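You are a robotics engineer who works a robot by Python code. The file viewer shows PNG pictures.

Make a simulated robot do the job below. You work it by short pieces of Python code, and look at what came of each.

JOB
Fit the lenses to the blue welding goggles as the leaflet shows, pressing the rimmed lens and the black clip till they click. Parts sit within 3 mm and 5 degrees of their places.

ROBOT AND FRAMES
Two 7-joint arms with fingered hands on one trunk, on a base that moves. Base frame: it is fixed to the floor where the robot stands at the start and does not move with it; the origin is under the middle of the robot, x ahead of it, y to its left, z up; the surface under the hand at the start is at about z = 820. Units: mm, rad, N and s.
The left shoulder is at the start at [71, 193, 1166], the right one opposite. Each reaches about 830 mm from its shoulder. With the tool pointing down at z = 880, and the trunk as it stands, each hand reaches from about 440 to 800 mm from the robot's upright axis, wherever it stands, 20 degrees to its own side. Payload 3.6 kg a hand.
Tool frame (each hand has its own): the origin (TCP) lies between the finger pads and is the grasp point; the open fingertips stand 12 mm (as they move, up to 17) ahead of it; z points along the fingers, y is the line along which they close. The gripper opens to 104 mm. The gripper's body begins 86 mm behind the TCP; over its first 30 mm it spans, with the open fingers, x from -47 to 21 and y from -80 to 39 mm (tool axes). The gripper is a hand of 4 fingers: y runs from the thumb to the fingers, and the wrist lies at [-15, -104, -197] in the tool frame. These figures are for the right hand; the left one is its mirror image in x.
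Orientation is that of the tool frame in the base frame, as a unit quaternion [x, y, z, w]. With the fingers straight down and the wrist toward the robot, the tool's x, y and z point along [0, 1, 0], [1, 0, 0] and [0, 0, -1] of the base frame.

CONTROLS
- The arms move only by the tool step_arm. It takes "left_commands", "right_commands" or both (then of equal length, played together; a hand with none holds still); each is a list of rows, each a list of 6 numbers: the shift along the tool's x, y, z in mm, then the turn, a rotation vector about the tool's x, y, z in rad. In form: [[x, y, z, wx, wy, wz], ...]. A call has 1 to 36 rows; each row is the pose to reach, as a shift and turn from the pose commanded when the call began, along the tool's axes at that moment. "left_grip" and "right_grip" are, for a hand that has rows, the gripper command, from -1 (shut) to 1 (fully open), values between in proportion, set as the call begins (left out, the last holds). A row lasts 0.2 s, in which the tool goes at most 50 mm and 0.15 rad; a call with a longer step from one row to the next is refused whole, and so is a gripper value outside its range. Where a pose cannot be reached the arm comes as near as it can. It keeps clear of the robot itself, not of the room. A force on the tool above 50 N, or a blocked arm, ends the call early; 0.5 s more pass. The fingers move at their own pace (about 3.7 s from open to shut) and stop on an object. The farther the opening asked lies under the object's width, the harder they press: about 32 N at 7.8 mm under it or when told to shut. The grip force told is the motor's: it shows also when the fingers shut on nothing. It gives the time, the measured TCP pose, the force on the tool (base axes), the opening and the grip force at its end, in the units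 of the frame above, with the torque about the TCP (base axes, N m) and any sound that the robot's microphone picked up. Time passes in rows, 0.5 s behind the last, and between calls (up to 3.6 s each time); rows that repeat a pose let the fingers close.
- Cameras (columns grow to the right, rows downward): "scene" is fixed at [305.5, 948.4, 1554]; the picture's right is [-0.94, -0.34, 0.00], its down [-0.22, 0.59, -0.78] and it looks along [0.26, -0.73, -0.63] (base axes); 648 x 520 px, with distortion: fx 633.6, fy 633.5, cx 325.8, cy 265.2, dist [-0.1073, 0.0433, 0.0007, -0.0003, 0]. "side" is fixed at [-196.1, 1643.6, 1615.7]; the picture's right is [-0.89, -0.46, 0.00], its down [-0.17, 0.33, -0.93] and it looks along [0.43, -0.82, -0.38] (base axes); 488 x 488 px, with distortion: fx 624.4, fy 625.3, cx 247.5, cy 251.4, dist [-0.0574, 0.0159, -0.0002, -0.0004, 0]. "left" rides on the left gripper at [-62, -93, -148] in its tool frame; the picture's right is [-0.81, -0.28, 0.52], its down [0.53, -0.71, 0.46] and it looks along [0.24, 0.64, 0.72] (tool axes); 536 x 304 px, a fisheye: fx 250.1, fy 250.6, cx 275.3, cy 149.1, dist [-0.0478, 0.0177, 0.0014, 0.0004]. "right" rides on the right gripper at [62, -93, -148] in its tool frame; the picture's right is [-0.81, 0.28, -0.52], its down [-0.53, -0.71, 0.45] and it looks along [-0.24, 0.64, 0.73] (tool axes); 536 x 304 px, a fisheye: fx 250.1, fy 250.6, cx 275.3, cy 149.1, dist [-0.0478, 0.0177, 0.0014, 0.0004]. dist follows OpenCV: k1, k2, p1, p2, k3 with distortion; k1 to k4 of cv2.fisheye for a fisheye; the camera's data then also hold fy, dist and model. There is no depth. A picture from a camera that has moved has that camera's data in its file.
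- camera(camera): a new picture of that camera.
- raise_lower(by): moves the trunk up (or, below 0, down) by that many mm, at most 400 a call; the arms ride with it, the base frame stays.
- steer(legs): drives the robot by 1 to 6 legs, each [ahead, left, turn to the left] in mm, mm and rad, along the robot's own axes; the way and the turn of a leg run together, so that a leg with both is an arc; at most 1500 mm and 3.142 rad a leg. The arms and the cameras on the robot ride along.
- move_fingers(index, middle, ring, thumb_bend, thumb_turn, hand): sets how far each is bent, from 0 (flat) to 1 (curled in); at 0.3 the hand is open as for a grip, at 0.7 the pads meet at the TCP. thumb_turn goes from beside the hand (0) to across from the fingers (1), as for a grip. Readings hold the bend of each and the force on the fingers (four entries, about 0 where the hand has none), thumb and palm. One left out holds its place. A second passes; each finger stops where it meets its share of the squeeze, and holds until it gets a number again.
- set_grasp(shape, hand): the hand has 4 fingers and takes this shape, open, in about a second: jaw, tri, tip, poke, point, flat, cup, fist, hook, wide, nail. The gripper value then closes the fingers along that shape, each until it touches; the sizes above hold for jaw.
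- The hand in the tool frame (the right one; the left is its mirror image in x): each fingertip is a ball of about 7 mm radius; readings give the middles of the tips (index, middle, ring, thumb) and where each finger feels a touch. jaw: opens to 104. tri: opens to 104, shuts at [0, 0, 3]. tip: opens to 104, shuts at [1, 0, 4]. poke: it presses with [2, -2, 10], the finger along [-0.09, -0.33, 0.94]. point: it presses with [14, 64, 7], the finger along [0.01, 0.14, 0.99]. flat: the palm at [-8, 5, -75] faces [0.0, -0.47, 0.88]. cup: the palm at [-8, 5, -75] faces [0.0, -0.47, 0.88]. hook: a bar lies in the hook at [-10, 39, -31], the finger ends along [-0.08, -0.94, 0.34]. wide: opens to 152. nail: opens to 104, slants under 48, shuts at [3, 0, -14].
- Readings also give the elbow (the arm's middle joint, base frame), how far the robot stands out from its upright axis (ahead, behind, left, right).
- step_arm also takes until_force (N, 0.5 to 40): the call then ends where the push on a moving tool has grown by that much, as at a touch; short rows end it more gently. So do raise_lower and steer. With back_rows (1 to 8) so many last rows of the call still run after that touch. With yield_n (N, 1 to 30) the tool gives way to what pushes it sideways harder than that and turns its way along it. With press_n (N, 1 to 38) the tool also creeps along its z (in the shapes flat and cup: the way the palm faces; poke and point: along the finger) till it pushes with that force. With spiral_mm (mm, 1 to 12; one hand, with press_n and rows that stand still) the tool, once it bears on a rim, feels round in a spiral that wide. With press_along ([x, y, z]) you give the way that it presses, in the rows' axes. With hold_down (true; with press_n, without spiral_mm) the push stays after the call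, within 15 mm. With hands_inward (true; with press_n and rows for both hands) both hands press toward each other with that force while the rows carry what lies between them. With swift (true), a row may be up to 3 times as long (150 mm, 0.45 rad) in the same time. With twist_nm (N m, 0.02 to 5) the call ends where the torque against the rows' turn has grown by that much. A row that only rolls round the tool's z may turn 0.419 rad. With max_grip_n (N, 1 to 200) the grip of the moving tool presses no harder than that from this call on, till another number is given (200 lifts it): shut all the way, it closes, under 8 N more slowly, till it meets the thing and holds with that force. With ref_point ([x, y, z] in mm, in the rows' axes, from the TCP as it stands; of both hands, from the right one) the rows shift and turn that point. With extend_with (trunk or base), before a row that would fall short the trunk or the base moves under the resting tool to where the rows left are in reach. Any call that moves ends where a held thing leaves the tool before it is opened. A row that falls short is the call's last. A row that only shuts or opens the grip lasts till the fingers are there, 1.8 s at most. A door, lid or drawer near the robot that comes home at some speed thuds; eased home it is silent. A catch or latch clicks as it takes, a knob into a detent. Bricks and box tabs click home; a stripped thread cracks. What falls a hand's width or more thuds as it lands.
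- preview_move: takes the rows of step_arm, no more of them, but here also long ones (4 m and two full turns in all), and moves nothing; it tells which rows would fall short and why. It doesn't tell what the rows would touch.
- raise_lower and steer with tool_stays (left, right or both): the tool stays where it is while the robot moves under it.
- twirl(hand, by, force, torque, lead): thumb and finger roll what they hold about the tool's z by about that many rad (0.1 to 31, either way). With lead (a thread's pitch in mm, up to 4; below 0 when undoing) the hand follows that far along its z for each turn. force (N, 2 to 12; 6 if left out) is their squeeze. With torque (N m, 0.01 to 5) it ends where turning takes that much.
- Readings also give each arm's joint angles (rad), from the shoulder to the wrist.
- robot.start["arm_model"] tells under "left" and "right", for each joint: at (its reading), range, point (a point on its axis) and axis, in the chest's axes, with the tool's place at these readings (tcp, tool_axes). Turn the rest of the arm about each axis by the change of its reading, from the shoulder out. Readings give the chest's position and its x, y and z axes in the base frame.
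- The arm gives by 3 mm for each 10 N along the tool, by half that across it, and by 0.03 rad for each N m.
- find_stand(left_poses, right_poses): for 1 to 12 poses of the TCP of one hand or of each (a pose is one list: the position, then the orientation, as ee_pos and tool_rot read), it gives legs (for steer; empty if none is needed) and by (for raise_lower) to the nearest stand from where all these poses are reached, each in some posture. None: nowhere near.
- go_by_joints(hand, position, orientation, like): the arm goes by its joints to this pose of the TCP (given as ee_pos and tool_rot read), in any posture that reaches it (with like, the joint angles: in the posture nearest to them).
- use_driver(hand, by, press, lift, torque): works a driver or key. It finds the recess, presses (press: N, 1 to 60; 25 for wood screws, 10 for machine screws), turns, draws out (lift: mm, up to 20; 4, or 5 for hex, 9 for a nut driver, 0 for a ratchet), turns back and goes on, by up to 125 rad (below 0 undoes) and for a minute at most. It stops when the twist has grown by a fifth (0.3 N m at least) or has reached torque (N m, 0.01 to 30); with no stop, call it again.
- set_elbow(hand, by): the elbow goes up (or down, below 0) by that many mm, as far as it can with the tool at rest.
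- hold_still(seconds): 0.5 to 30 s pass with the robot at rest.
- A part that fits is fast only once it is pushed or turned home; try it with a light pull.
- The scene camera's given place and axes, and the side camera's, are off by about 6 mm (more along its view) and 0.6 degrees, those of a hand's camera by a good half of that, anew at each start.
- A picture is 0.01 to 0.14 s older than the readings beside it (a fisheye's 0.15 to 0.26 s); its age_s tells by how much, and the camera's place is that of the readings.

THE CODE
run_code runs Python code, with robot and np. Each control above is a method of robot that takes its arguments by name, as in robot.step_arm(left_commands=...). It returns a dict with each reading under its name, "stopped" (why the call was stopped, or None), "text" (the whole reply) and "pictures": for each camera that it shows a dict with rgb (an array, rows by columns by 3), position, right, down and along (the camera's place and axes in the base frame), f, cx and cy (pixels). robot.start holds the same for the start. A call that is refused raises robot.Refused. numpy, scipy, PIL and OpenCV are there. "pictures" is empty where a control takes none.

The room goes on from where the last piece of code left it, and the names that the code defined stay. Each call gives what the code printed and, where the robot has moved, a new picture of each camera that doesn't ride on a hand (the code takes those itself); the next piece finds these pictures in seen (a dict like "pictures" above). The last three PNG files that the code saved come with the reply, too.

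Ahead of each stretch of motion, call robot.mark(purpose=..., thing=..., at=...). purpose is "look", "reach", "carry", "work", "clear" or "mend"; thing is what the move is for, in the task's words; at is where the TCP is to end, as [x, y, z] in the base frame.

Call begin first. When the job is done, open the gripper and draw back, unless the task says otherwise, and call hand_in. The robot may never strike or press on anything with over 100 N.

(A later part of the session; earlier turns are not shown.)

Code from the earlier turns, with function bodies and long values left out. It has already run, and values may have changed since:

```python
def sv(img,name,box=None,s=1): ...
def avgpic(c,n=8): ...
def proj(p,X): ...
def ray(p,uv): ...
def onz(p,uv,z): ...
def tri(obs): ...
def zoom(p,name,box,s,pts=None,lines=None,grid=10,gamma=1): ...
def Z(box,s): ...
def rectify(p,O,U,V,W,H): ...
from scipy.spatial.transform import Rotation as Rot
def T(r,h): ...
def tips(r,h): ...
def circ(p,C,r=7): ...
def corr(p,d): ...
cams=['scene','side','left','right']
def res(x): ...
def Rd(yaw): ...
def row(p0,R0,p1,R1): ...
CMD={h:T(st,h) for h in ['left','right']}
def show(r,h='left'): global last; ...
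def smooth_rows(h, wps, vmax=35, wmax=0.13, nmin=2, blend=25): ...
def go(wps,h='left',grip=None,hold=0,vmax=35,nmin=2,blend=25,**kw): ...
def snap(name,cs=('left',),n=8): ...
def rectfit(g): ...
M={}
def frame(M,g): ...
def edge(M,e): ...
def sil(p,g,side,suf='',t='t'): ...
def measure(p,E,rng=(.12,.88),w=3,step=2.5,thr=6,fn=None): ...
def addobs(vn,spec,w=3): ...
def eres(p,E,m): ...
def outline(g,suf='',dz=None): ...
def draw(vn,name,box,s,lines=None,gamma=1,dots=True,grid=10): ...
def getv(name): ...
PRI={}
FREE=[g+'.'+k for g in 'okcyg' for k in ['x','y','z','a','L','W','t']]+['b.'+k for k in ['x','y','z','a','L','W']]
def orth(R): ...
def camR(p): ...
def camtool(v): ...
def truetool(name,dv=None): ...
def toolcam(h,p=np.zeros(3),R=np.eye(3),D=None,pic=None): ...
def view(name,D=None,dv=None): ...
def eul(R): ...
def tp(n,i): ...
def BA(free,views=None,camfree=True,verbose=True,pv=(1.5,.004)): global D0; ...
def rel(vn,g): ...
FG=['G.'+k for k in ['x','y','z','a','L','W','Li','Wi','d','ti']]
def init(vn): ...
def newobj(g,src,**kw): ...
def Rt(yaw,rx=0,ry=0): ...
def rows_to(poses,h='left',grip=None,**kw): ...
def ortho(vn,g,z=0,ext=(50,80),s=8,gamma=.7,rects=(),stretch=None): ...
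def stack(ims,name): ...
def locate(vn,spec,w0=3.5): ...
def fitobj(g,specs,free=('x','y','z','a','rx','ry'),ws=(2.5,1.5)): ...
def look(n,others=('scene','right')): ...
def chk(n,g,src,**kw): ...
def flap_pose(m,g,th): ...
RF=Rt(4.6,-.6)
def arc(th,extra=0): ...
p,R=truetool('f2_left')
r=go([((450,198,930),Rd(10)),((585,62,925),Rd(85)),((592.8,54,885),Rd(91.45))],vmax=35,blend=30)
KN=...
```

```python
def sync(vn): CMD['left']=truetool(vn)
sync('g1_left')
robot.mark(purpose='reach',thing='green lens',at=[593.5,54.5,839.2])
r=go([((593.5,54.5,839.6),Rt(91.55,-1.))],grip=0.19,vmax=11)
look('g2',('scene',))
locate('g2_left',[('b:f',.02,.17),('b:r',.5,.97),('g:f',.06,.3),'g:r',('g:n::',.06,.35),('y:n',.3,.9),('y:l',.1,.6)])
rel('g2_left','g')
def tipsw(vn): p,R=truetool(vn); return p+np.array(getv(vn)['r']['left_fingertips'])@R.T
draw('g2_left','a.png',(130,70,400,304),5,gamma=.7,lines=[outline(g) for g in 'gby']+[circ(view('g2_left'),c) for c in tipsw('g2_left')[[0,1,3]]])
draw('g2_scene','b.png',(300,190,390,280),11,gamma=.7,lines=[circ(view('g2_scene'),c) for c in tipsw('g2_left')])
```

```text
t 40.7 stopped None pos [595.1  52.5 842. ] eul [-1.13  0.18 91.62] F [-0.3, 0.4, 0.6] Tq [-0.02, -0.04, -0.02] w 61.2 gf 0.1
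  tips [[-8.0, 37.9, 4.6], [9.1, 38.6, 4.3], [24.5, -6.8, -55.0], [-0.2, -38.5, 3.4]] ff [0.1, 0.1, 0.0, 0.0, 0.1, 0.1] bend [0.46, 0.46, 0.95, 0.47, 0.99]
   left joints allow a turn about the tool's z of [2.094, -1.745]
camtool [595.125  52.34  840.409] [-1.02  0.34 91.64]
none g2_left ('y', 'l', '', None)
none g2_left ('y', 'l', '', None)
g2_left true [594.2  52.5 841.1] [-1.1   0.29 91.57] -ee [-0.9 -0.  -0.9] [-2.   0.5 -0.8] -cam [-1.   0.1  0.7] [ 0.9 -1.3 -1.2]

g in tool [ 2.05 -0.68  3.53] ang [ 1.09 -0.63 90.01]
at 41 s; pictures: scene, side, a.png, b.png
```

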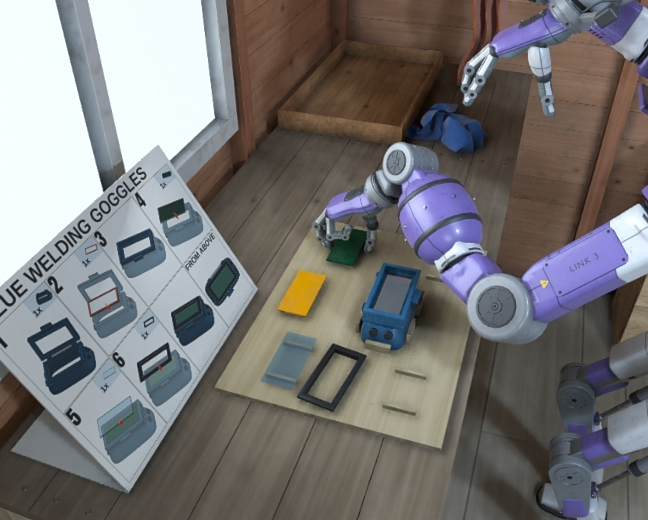

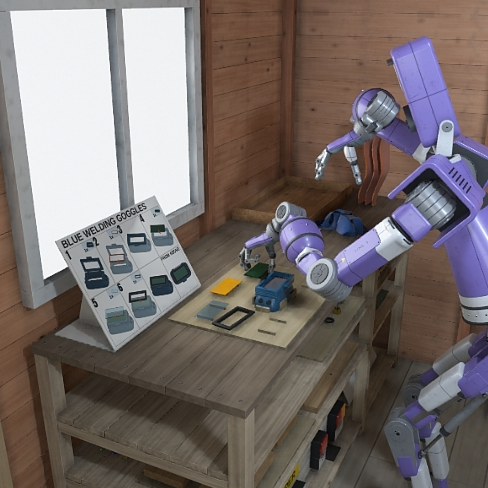

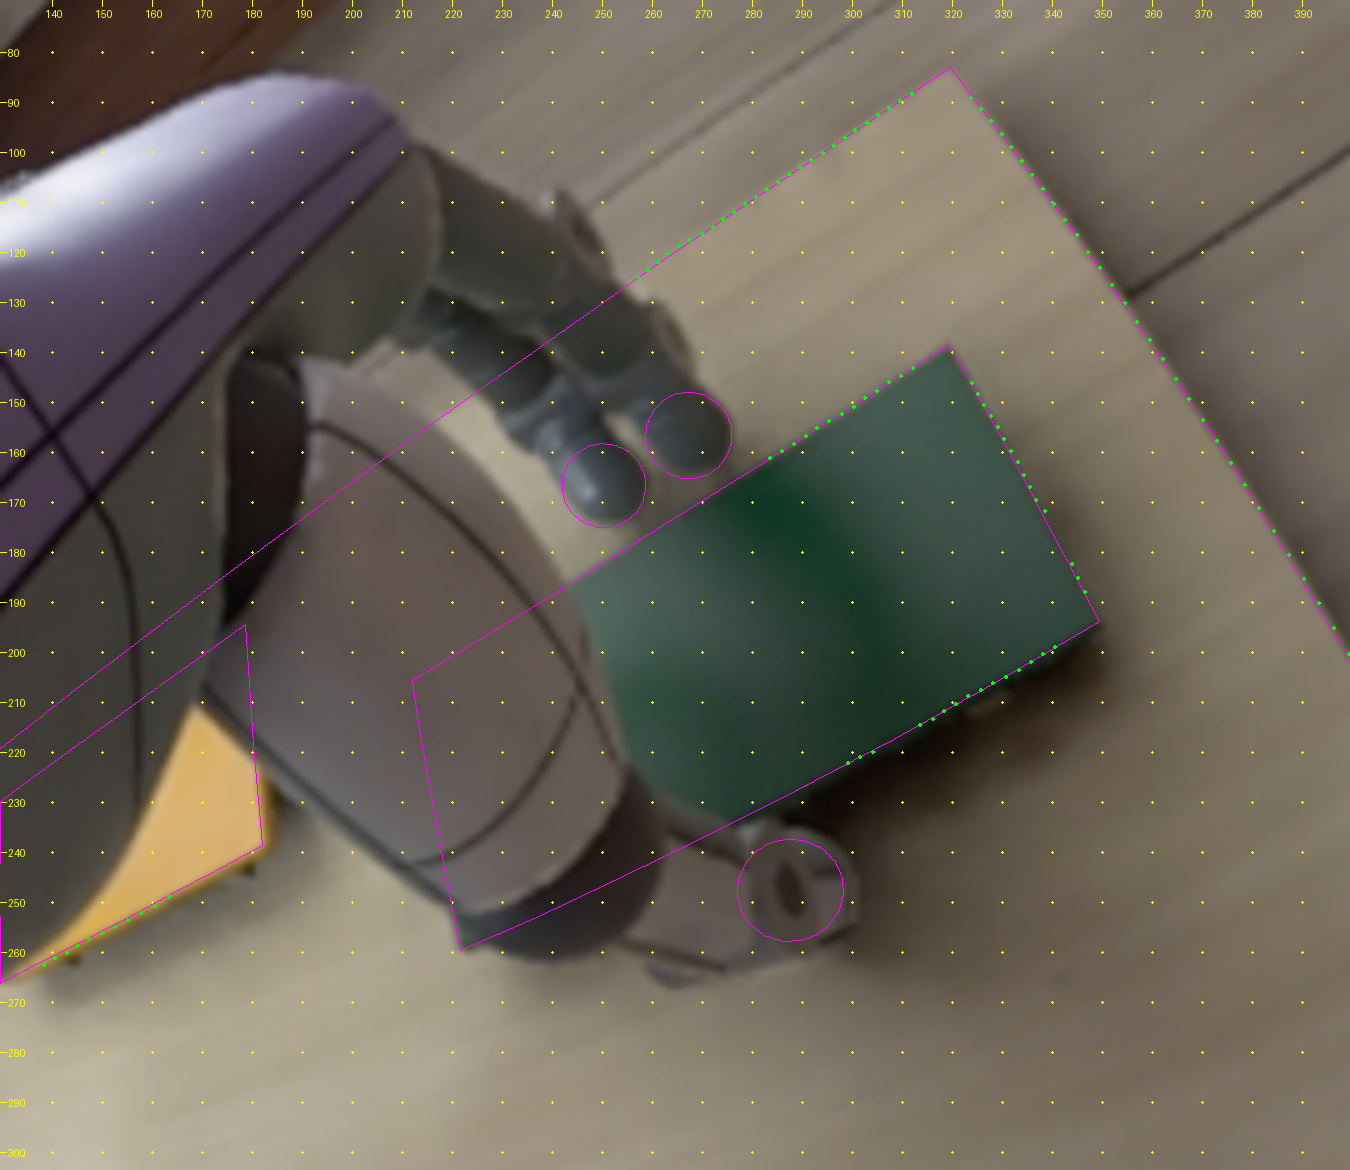

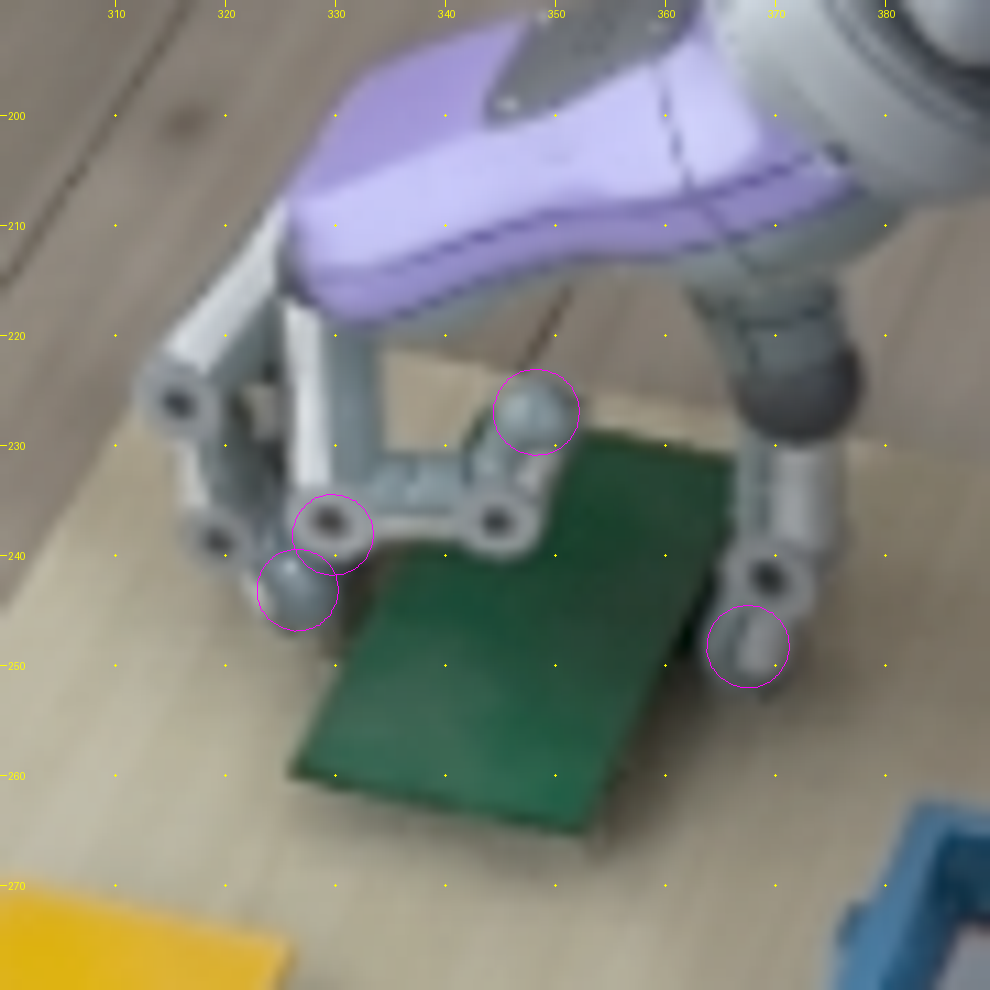

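```python
sync('g2_left')
r=rows_to([((593.5,54.3,839.2),Rt(91.55,-1.))]*4,grip=-0.15,max_grip_n=6)
look('g3',('scene',))
locate('g3_left',[('b:f',.02,.17),('b:r',.5,.97),('y:n',.3,.9)])
rel('g3_left','g')
draw('g3_left','a.png',(180,100,380,290),6,gamma=.7,lines=[outline(g) for g in 'gby']+[circ(view('g3_left'),c) for c in tipsw('g3_left')[[0,1,3]]])
draw('g3_scene','b.png',(300,190,390,280),9,gamma=.7,lines=[outline('g')])
```

```text
t 42.0 stopped None pos [592.6  54.2 841.2] eul [-0.57 -0.07 91.62] F [-0.4, 0.0, 2.4] Tq [-0.01, 0.1, 0.03] w 47.0 gf 5.4
  tips [[-8.6, 29.0, 4.7], [9.3, 29.6, 4.3], [25.2, -7.6, -58.0], [0.1, -32.4, 3.1]] ff [2.6, 2.1, 0.0, 0.0, 6.9, 0.0] bend [0.53, 0.53, 0.97, 0.51, 1.0]
   left_mean force [-0.62, -0.36, 2.32]
   left_touch [[-9.1, 23.3, 3.8], [8.8, 24.1, 4.0], None, [-2.0, -30.0, 6.1]]
   right_mean force [-0.18, 0.19, -0.25]
   left joints allow a turn about the tool's z of [2.094, -1.745]
camtool [593.598  55.64  840.109] [-0.72 -0.12 91.67]
g3_left true [592.5  55.5 840. ] [-0.63 -0.09 91.6 ] -ee [-0.1  1.3 -1.2] [ 0.3 -1.1 -0.4] -cam [-1.1 -0.2 -0.1] [-0.6  1.5 -1.2]

g in tool [-1.    0.97  2.43] ang [ 0.43 -0.57 90.03]
at 42 s; pictures: scene, side, a.png, b.png
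```

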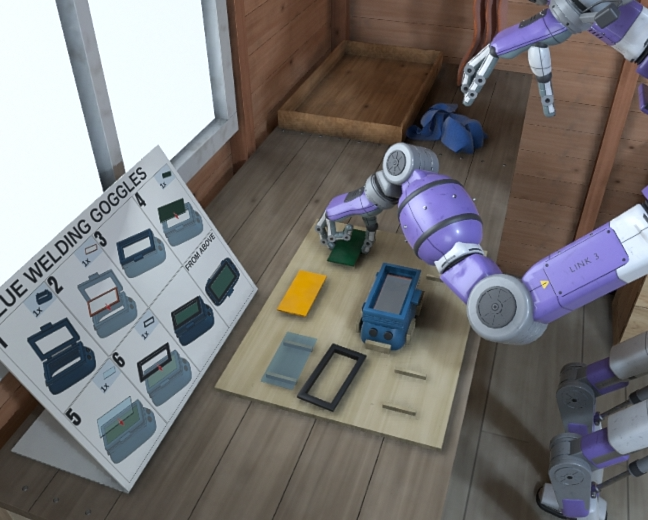

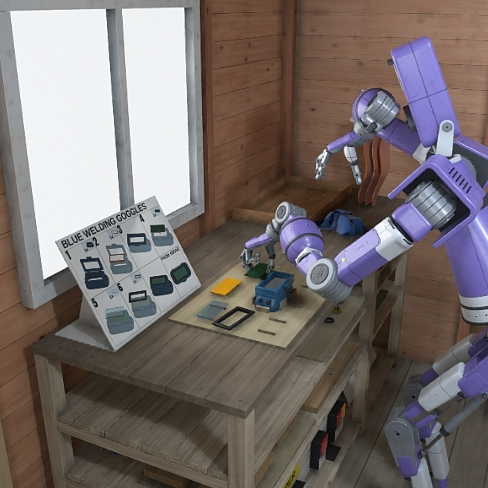

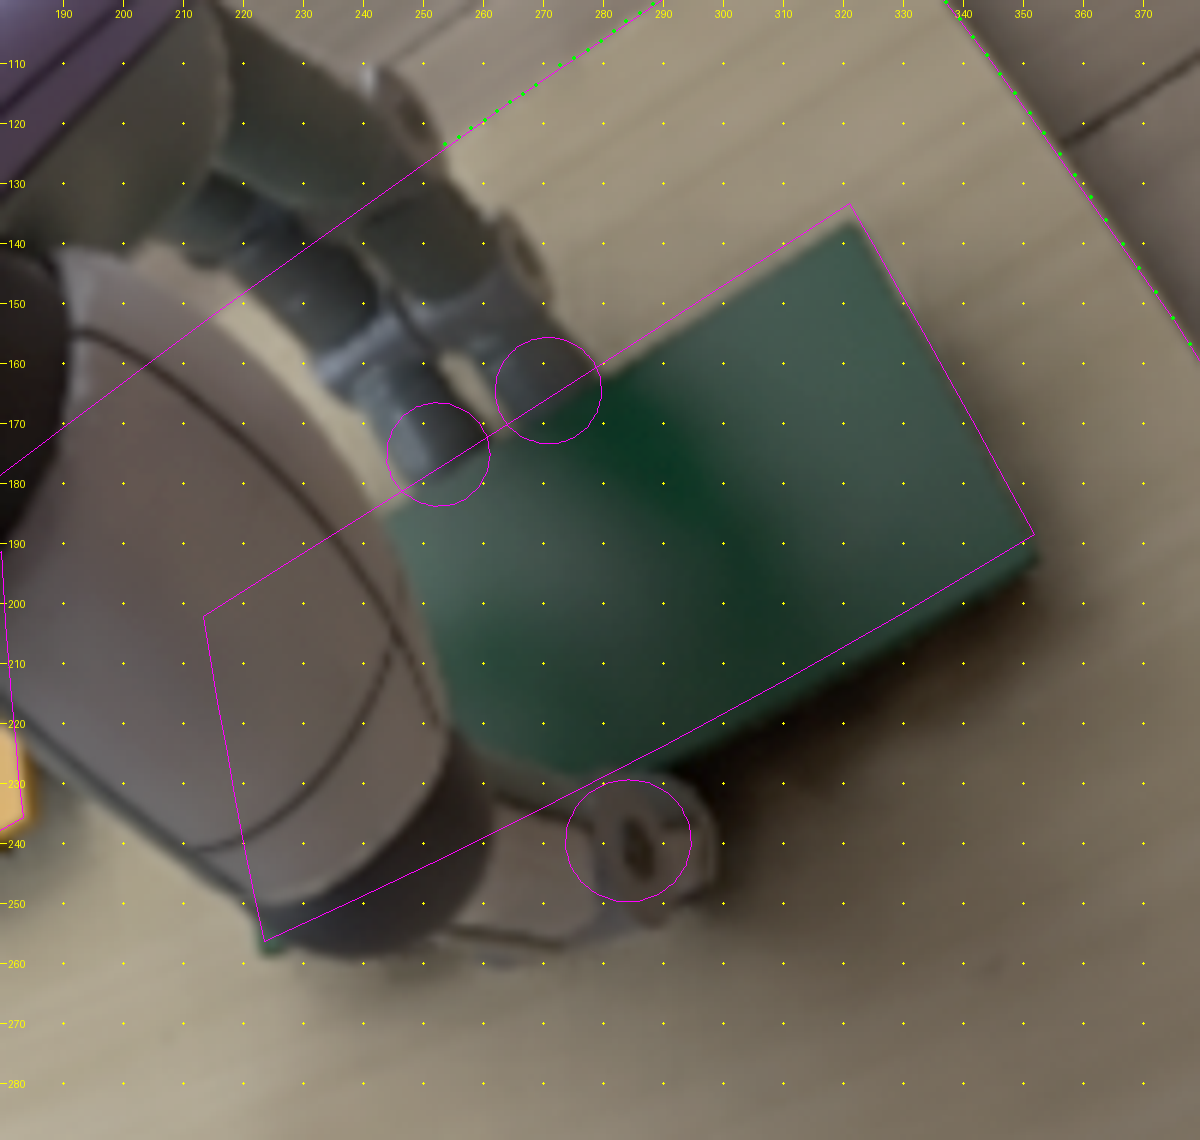

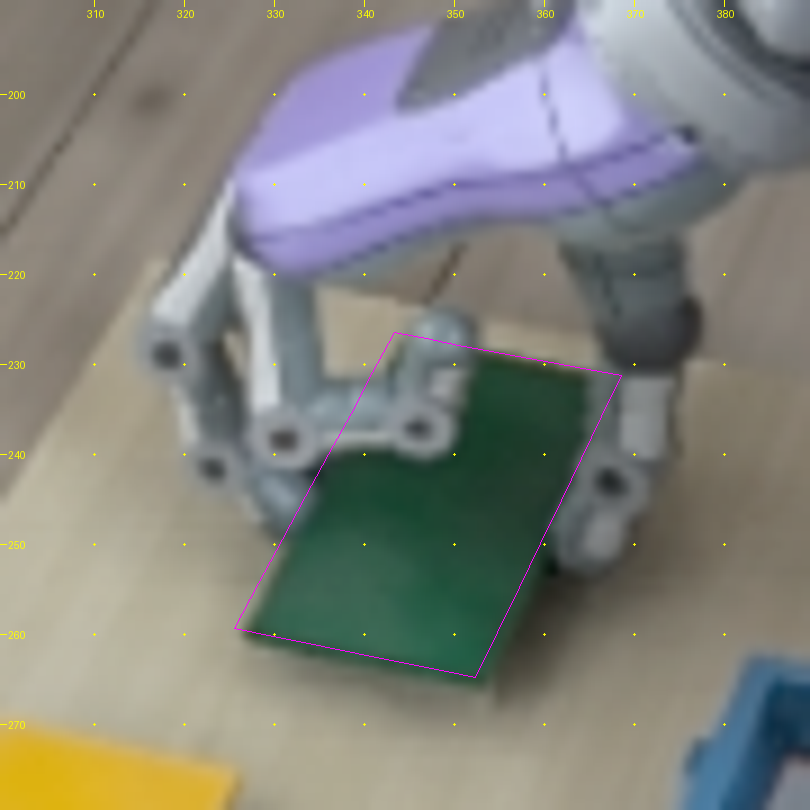

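```python
def inhand(vn,g,src,spec,free=('x','y','z','a','rx','ry'),extra={},prev=None,ws=(3,1.5)):
    # start from the pose that the thing had in the tool frame of view prev
    newobj(g,src)
    if prev:
        p0,R0=truetool(prev); p1,R1=truetool(vn); c,R=frame(M,src); c=p1+R1@R0.T@(c-p0); e=Rot.from_matrix(R1@R0.T@R).as_euler('xyz',degrees=True)
        M.update({g+'.x':c[0],g+'.y':c[1],g+'.z':c[2],g+'.rx':e[0],g+'.ry':e[1],g+'.a':e[2]})
    f=lambda sp:[g+s if isinstance(s,str) else (g+s[0],)+s[1:] for s in sp]
    specs={vn:f(spec)}; specs.update({k:f(s) for k,s in extra.items()})
    for k in('rx','ry'): PRI[g+'.'+k]=(M[g+'.'+k],1.)
    for w in ws:
        for n,s in specs.items(): addobs(n,s,w=w if n==vn else min(w,2))
        BA([g+'.'+k for k in free],views=list(specs),camfree=False,verbose=(w==ws[-1]),pv=(1.,.003))
    rel(vn,g); c,R=frame(M,'P'); print('rel P',((frame(M,g)[0]-c)@R).round(2),'yaw',round(M[g+'.a']-M['P.a'],2))
GS=[(':f',.05,.3),':r',(':n::',.05,.35)]
newobj('gt','g',x=M['g.x']-2.3)
inhand('g3_left','g3','gt',GS,free='xya',extra={'g3_scene':[':l',(':f',.7,.95)]})
robot.mark(purpose='carry',thing='green lens',at=[470.3,201.4,899.5])
r=go([((593.5,54.3,854),Rt(91.55,-.9))],vmax=8)
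look('g4',('scene',))
locate('g4_left',[('b:f',.02,.2),('b:r',.5,.97),('y:n',.3,.9)])
inhand('g4_left','g4','g3',GS,prev='g3_left',extra={'g4_scene':[':l',(':f',.7,.95)]})
draw('g4_left','a.png',(180,100,380,290),5,gamma=.7,lines=[outline('g4')])
```

```text
g3_left true [592.7  55.4 839.8] [-0.62 -0.07 91.61] -ee [ 0.1  1.2 -1.4] [-0.1 -0.9 -0.2] -cam [-0.9 -0.2 -0.3] [-1.   1.7 -1. ]
g3.x 591.62±0.22; g3.y 54.78±0.17; g3.a 1.57±0.27
g3 in tool [-0.64 -1.16  2.17] ang [ 0.44 -0.54 90.04]
rel P [ 118.69 -149.13  -48.41] yaw -0.09
t 43.3 stopped None pos [592.3  53.2 855.9] eul [-0.81 -0.15 91.62] F [0.4, -0.4, 0.5] Tq [0.01, 0.0, -0.02] w 46.0 gf 5.4
  tips [[-8.6, 29.0, 4.7], [9.0, 29.1, 4.2], [25.1, -4.8, -65.0], [0.1, -32.4, 3.1]] ff [2.8, 3.0, 0.0, 0.0, 5.7, 0.0] bend [0.53, 0.53, 1.0, 0.52, 1.0]
   left_touch [[-9.1, 24.2, 4.5], [8.5, 24.8, 2.7], None, [0.0, -26.8, 2.4]]
   left joints allow a turn about the tool's z of [2.094, -1.745]
camtool [592.081  55.195 854.605] [-0.9  -0.21 91.56]
g4_left true [591.7  54.6 854.3] [-0.82 -0.2  91.51] -ee [-0.6  1.4 -1.6] [ 0.8 -0.1 -1.9] -cam [-0.4 -0.6 -0.3] [-0.2  1.4 -0.7]

g4_left true [591.8  54.6 854.3] [-0.8  -0.18 91.52] -ee [-0.5  1.4 -1.6] [ 0.6  0.2 -1.8] -cam [-0.2 -0.6 -0.3] [-0.5  1.7 -0.6]
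g4.x 591.53±0.43; g4.y 54.02±0.19; g4.z 850.65±0.65; g4.a 0.84±0.44; g4.rx 1.39±0.68; g4.ry -0.55±0.68
g4 in tool [-0.54 -0.38  3.62] ang [ 1.14  0.75 90.68]
rel P [ 118.58 -149.89  -35.35] yaw -0.82
at 43 s; pictures: scene, side, a.png
```

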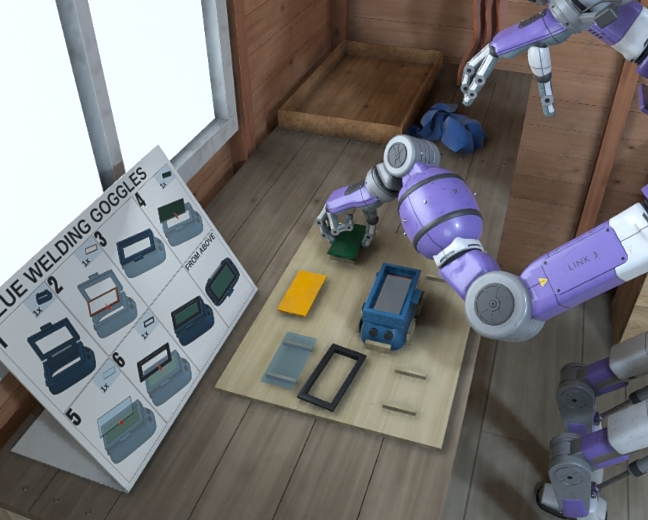

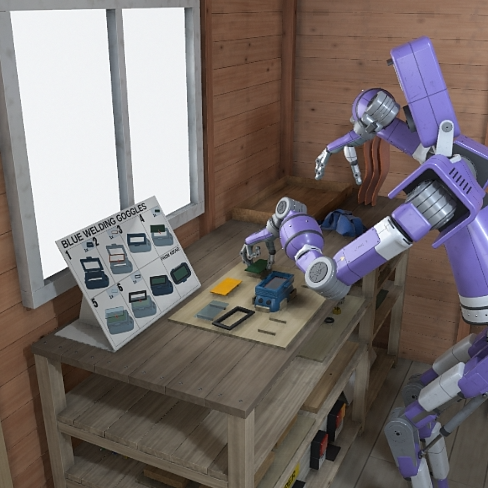

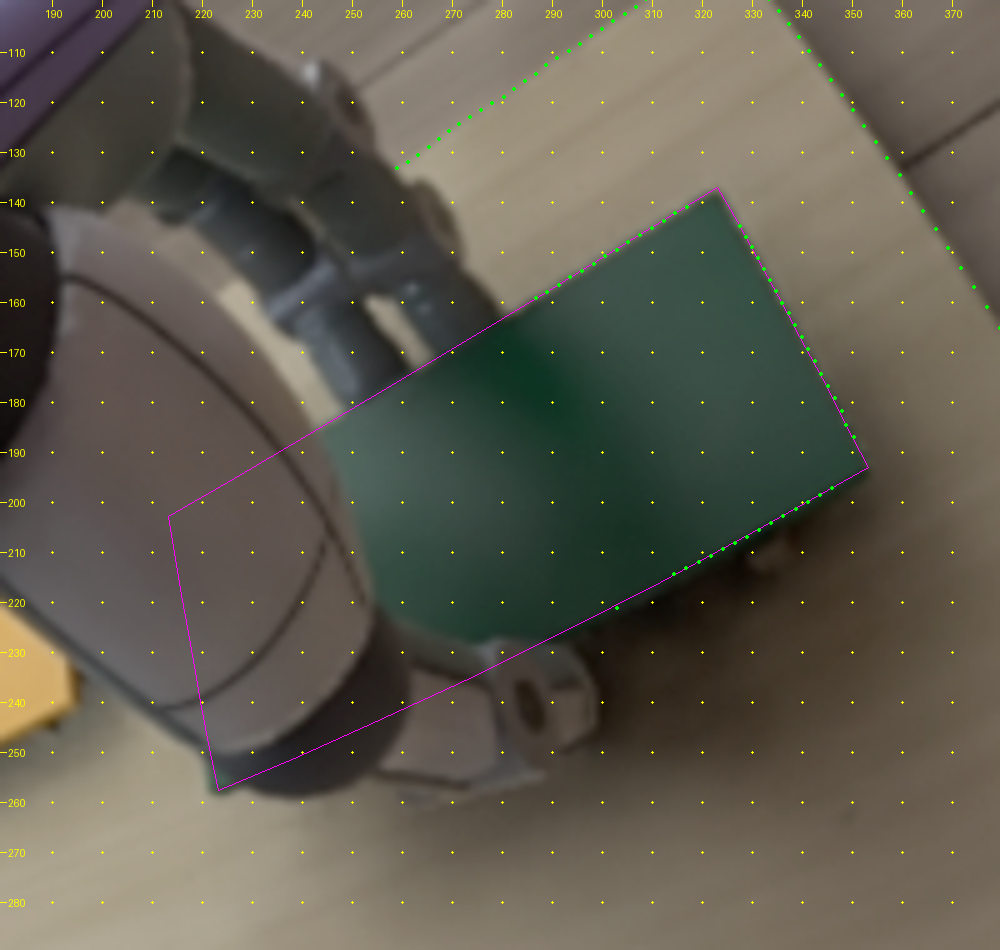

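```python
r=go([((585,62,915),Rt(91.7,-.9)),((474,196,922),Rt(92,-.9)),((470.2,200.6,903.5),Rt(92,-.9))],vmax=28,blend=22)
look('g5',('scene','right','side'))
draw('g5_left','a.png',(150,0,536,304),4,gamma=.7,lines=[outline(g) for g in 'Pby'])
draw('g5_scene','b.png',(340,240,440,350),9,gamma=.7,lines=[outline('P')])
sv(view('g5_right')['rgb'],'c.png',None,2)
```

```text
t 46.2 stopped None pos [469.1 200.7 905.5] eul [-0.81 -0.15 91.62] F [0.0, 0.7, 0.3] Tq [-0.03, 0.0, 0.01] w 45.7 gf 6.3
  tips [[-7.9, 29.6, 4.7], [9.0, 29.1, 4.2], [24.9, -4.8, -65.0], [-0.8, -33.0, 2.7]] ff [3.2, 2.6, 0.0, 0.1, 5.8, 0.0] bend [0.53, 0.53, 1.0, 0.52, 1.0]
   left_touch [[-7.9, 23.4, 3.6], [9.1, 23.9, 4.9], None, [-0.6, -28.1, 3.2]]
   left joints allow a turn about the tool's z of [4.014, -0.524]
camtool [469.657 201.143 902.922] [-0.89 -0.14 91.56]
at 46 s; pictures: scene, side, a.png, b.png, c.png
```

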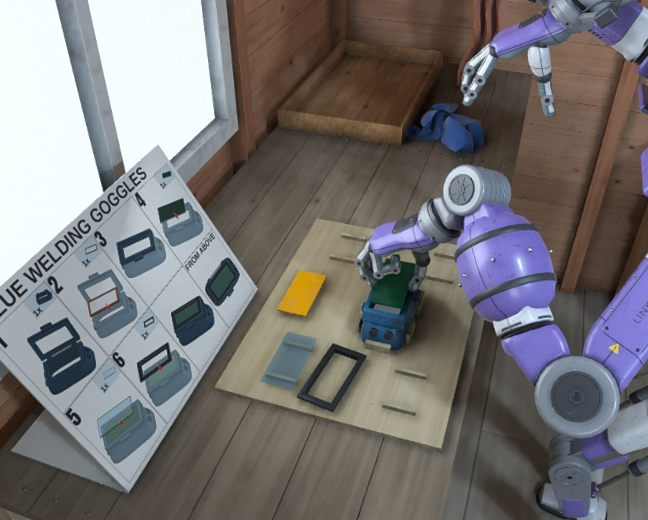

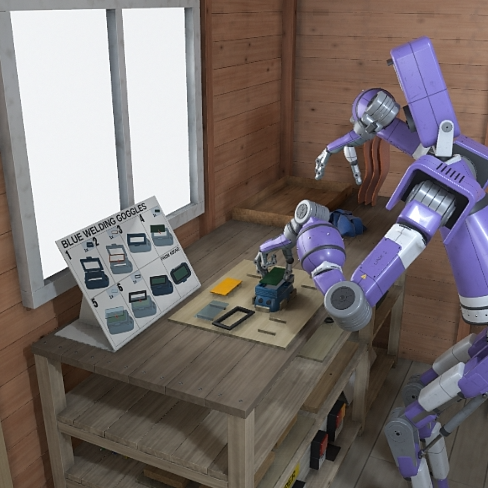

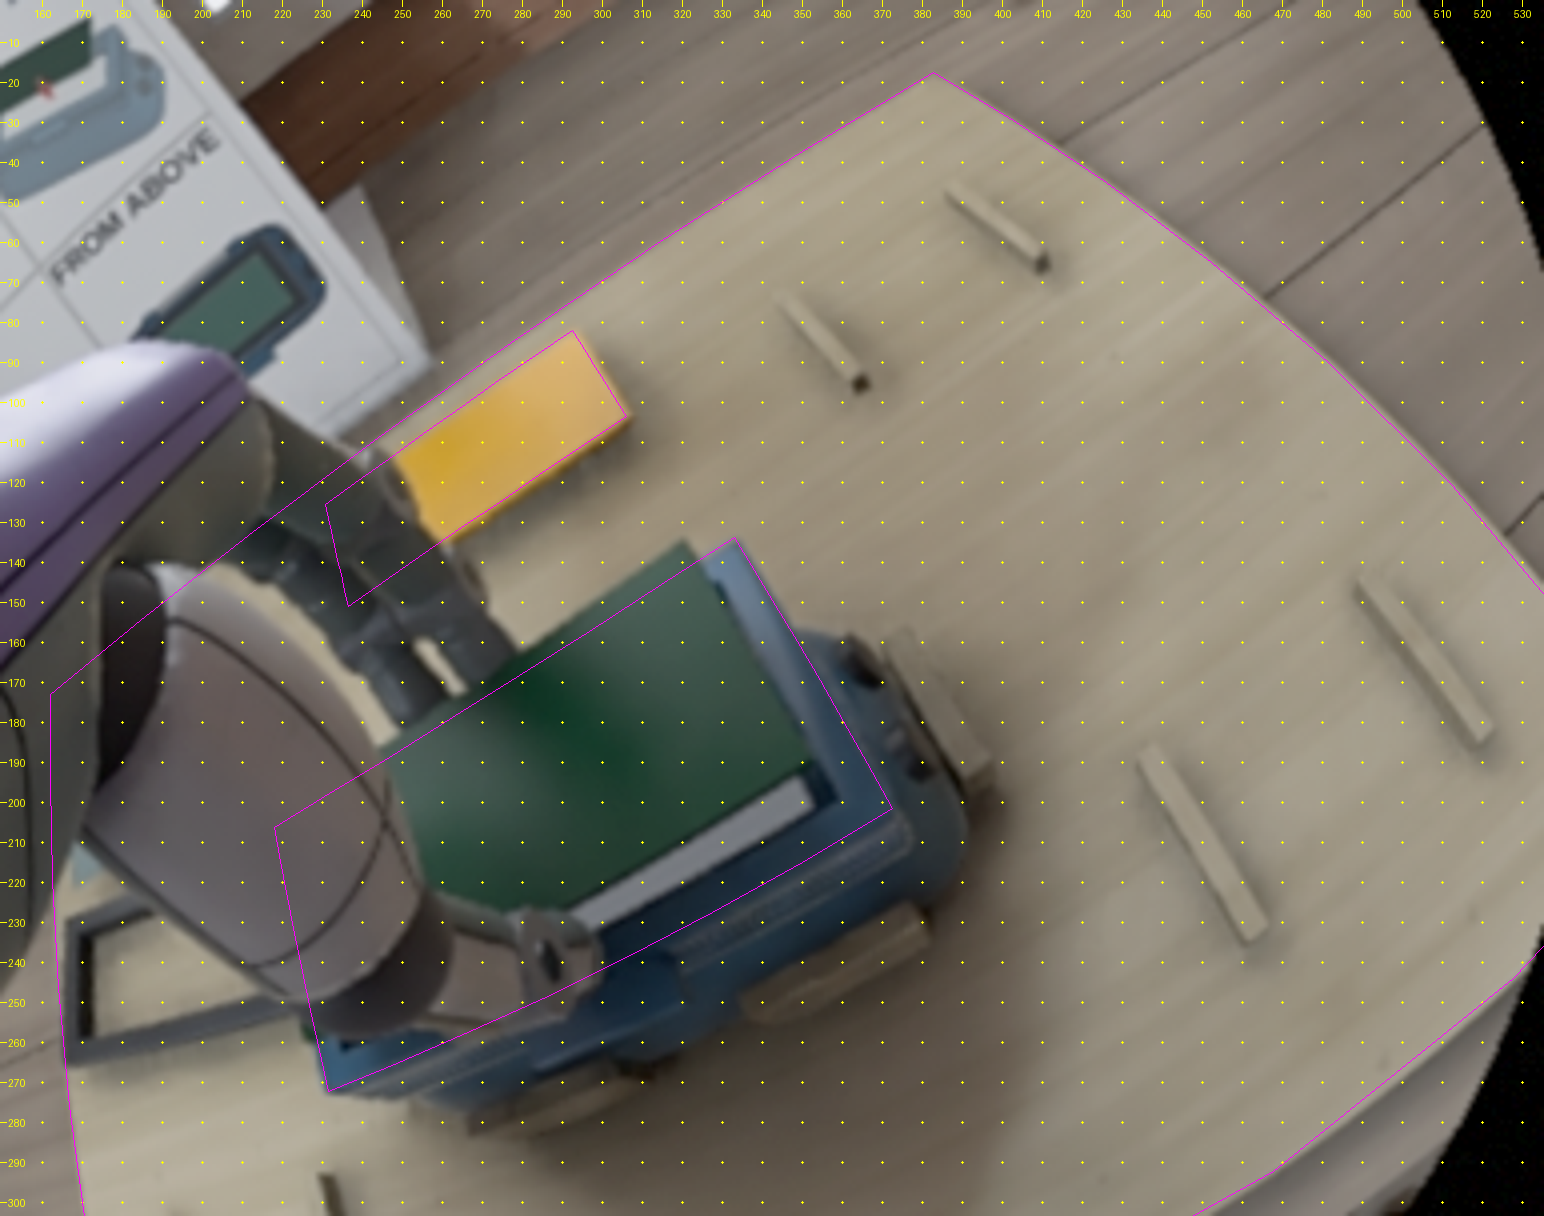

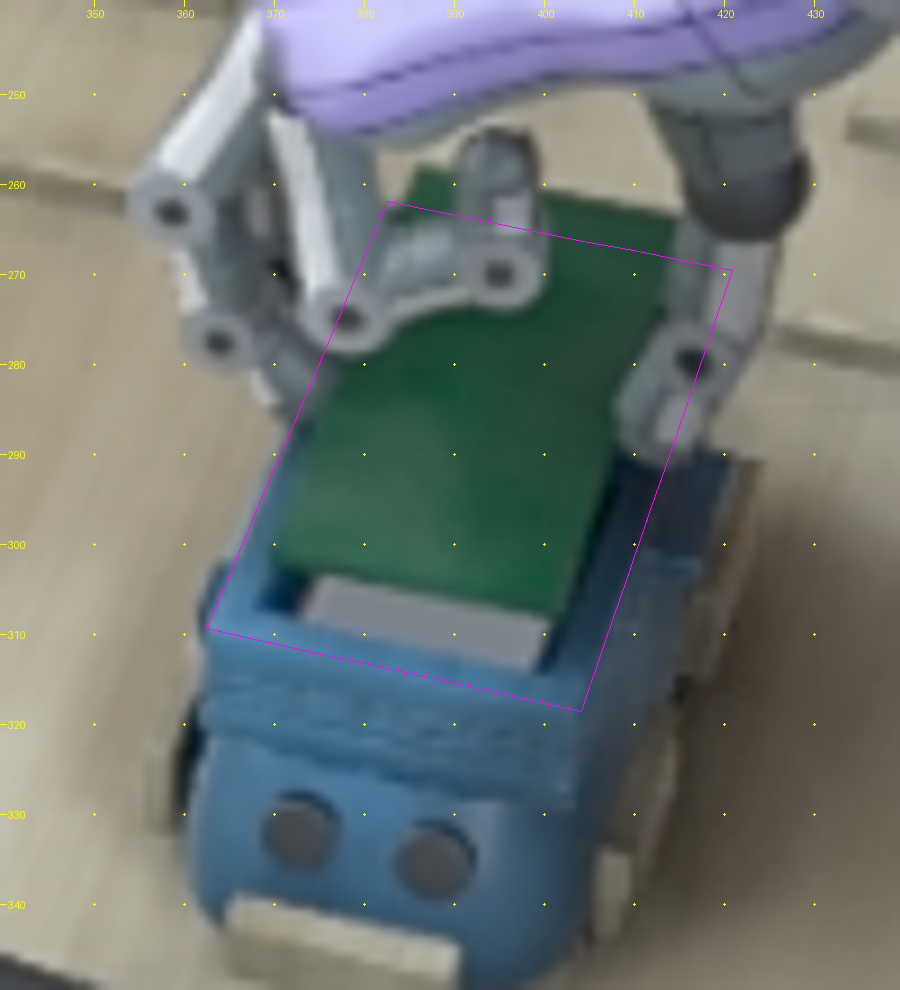

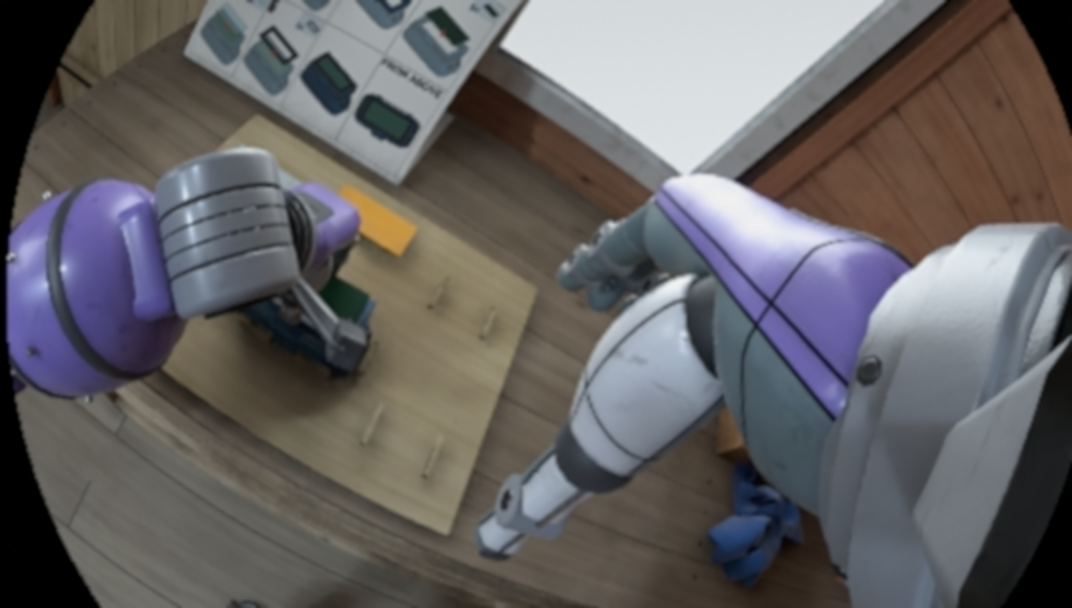

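```python
LS=[('b:f',.02,.5),('b:r',.3,.97),('y:n',.1,.6),('y:f',.1,.6),('P:r::',.7,.95),('P:f::',.01,.06)]
locate('g5_left',LS)
GL=[(':f',.04,.3),(':r',.3,.9),(':n',.05,.36)]; GSc=[(':l',.12,.85),(':r',.1,.4),(':f',.72,.93)]
inhand('g5_left','g5','g3',GL,prev='g3_left',extra={'g5_scene':GSc})
def both(n,g,z=None):
    ims=[]
    for v in (n+'_left',n+'_scene'): ims.append(ortho(v,'P',ext=(42,72),rects=[(M['P.W'],M['P.L']),(M['P.Wp'],M['P.Lp'])],stretch=.6))
    stack(ims,'a.png')
    draw(n+'_left','b.png',(205,115,385,285),8,gamma=.6,lines=[outline(g),outline(g,'','t'),outline('P'),outline('P','p')])
    draw(n+'_scene','c.png',(355,250,430,330),14,gamma=.6,lines=[outline(g),outline(g,'','t')])
both('g5','g5')
```

```text
g5_left true [469.8 201.6 904.3] [-0.91 -0.21 91.58] -ee [ 0.7  0.9 -1.2] [ 1.  -1.8 -0.7] -cam [0.1 0.4 1.4] [ 1.1 -0.4  0.3]

g5_left true [470.2 201.6 904.1] [-0.88 -0.2  91.49] -ee [ 1.1  0.9 -1.4] [ 0.9 -1.2 -2.3] -cam [0.6 0.5 1.2] [ 1.   0.2 -1.3]
g5.x 470.89±0.31; g5.y 199.81±0.18; g5.z 901.03±0.29; g5.a 0.32±0.42; g5.rx -1.51±0.29; g5.ry -0.19±0.46
  off ('g5_scene', ('g5', 'f', '', None), (0.72, 0.93)) 0.5 4
g5 in tool [-1.82  0.57  3.04] ang [-0.8  -1.91 91.15]
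rel P [ 2.22 -0.66 15.03] yaw -1.34
at 46 s; pictures: a.png, b.png, c.png
```

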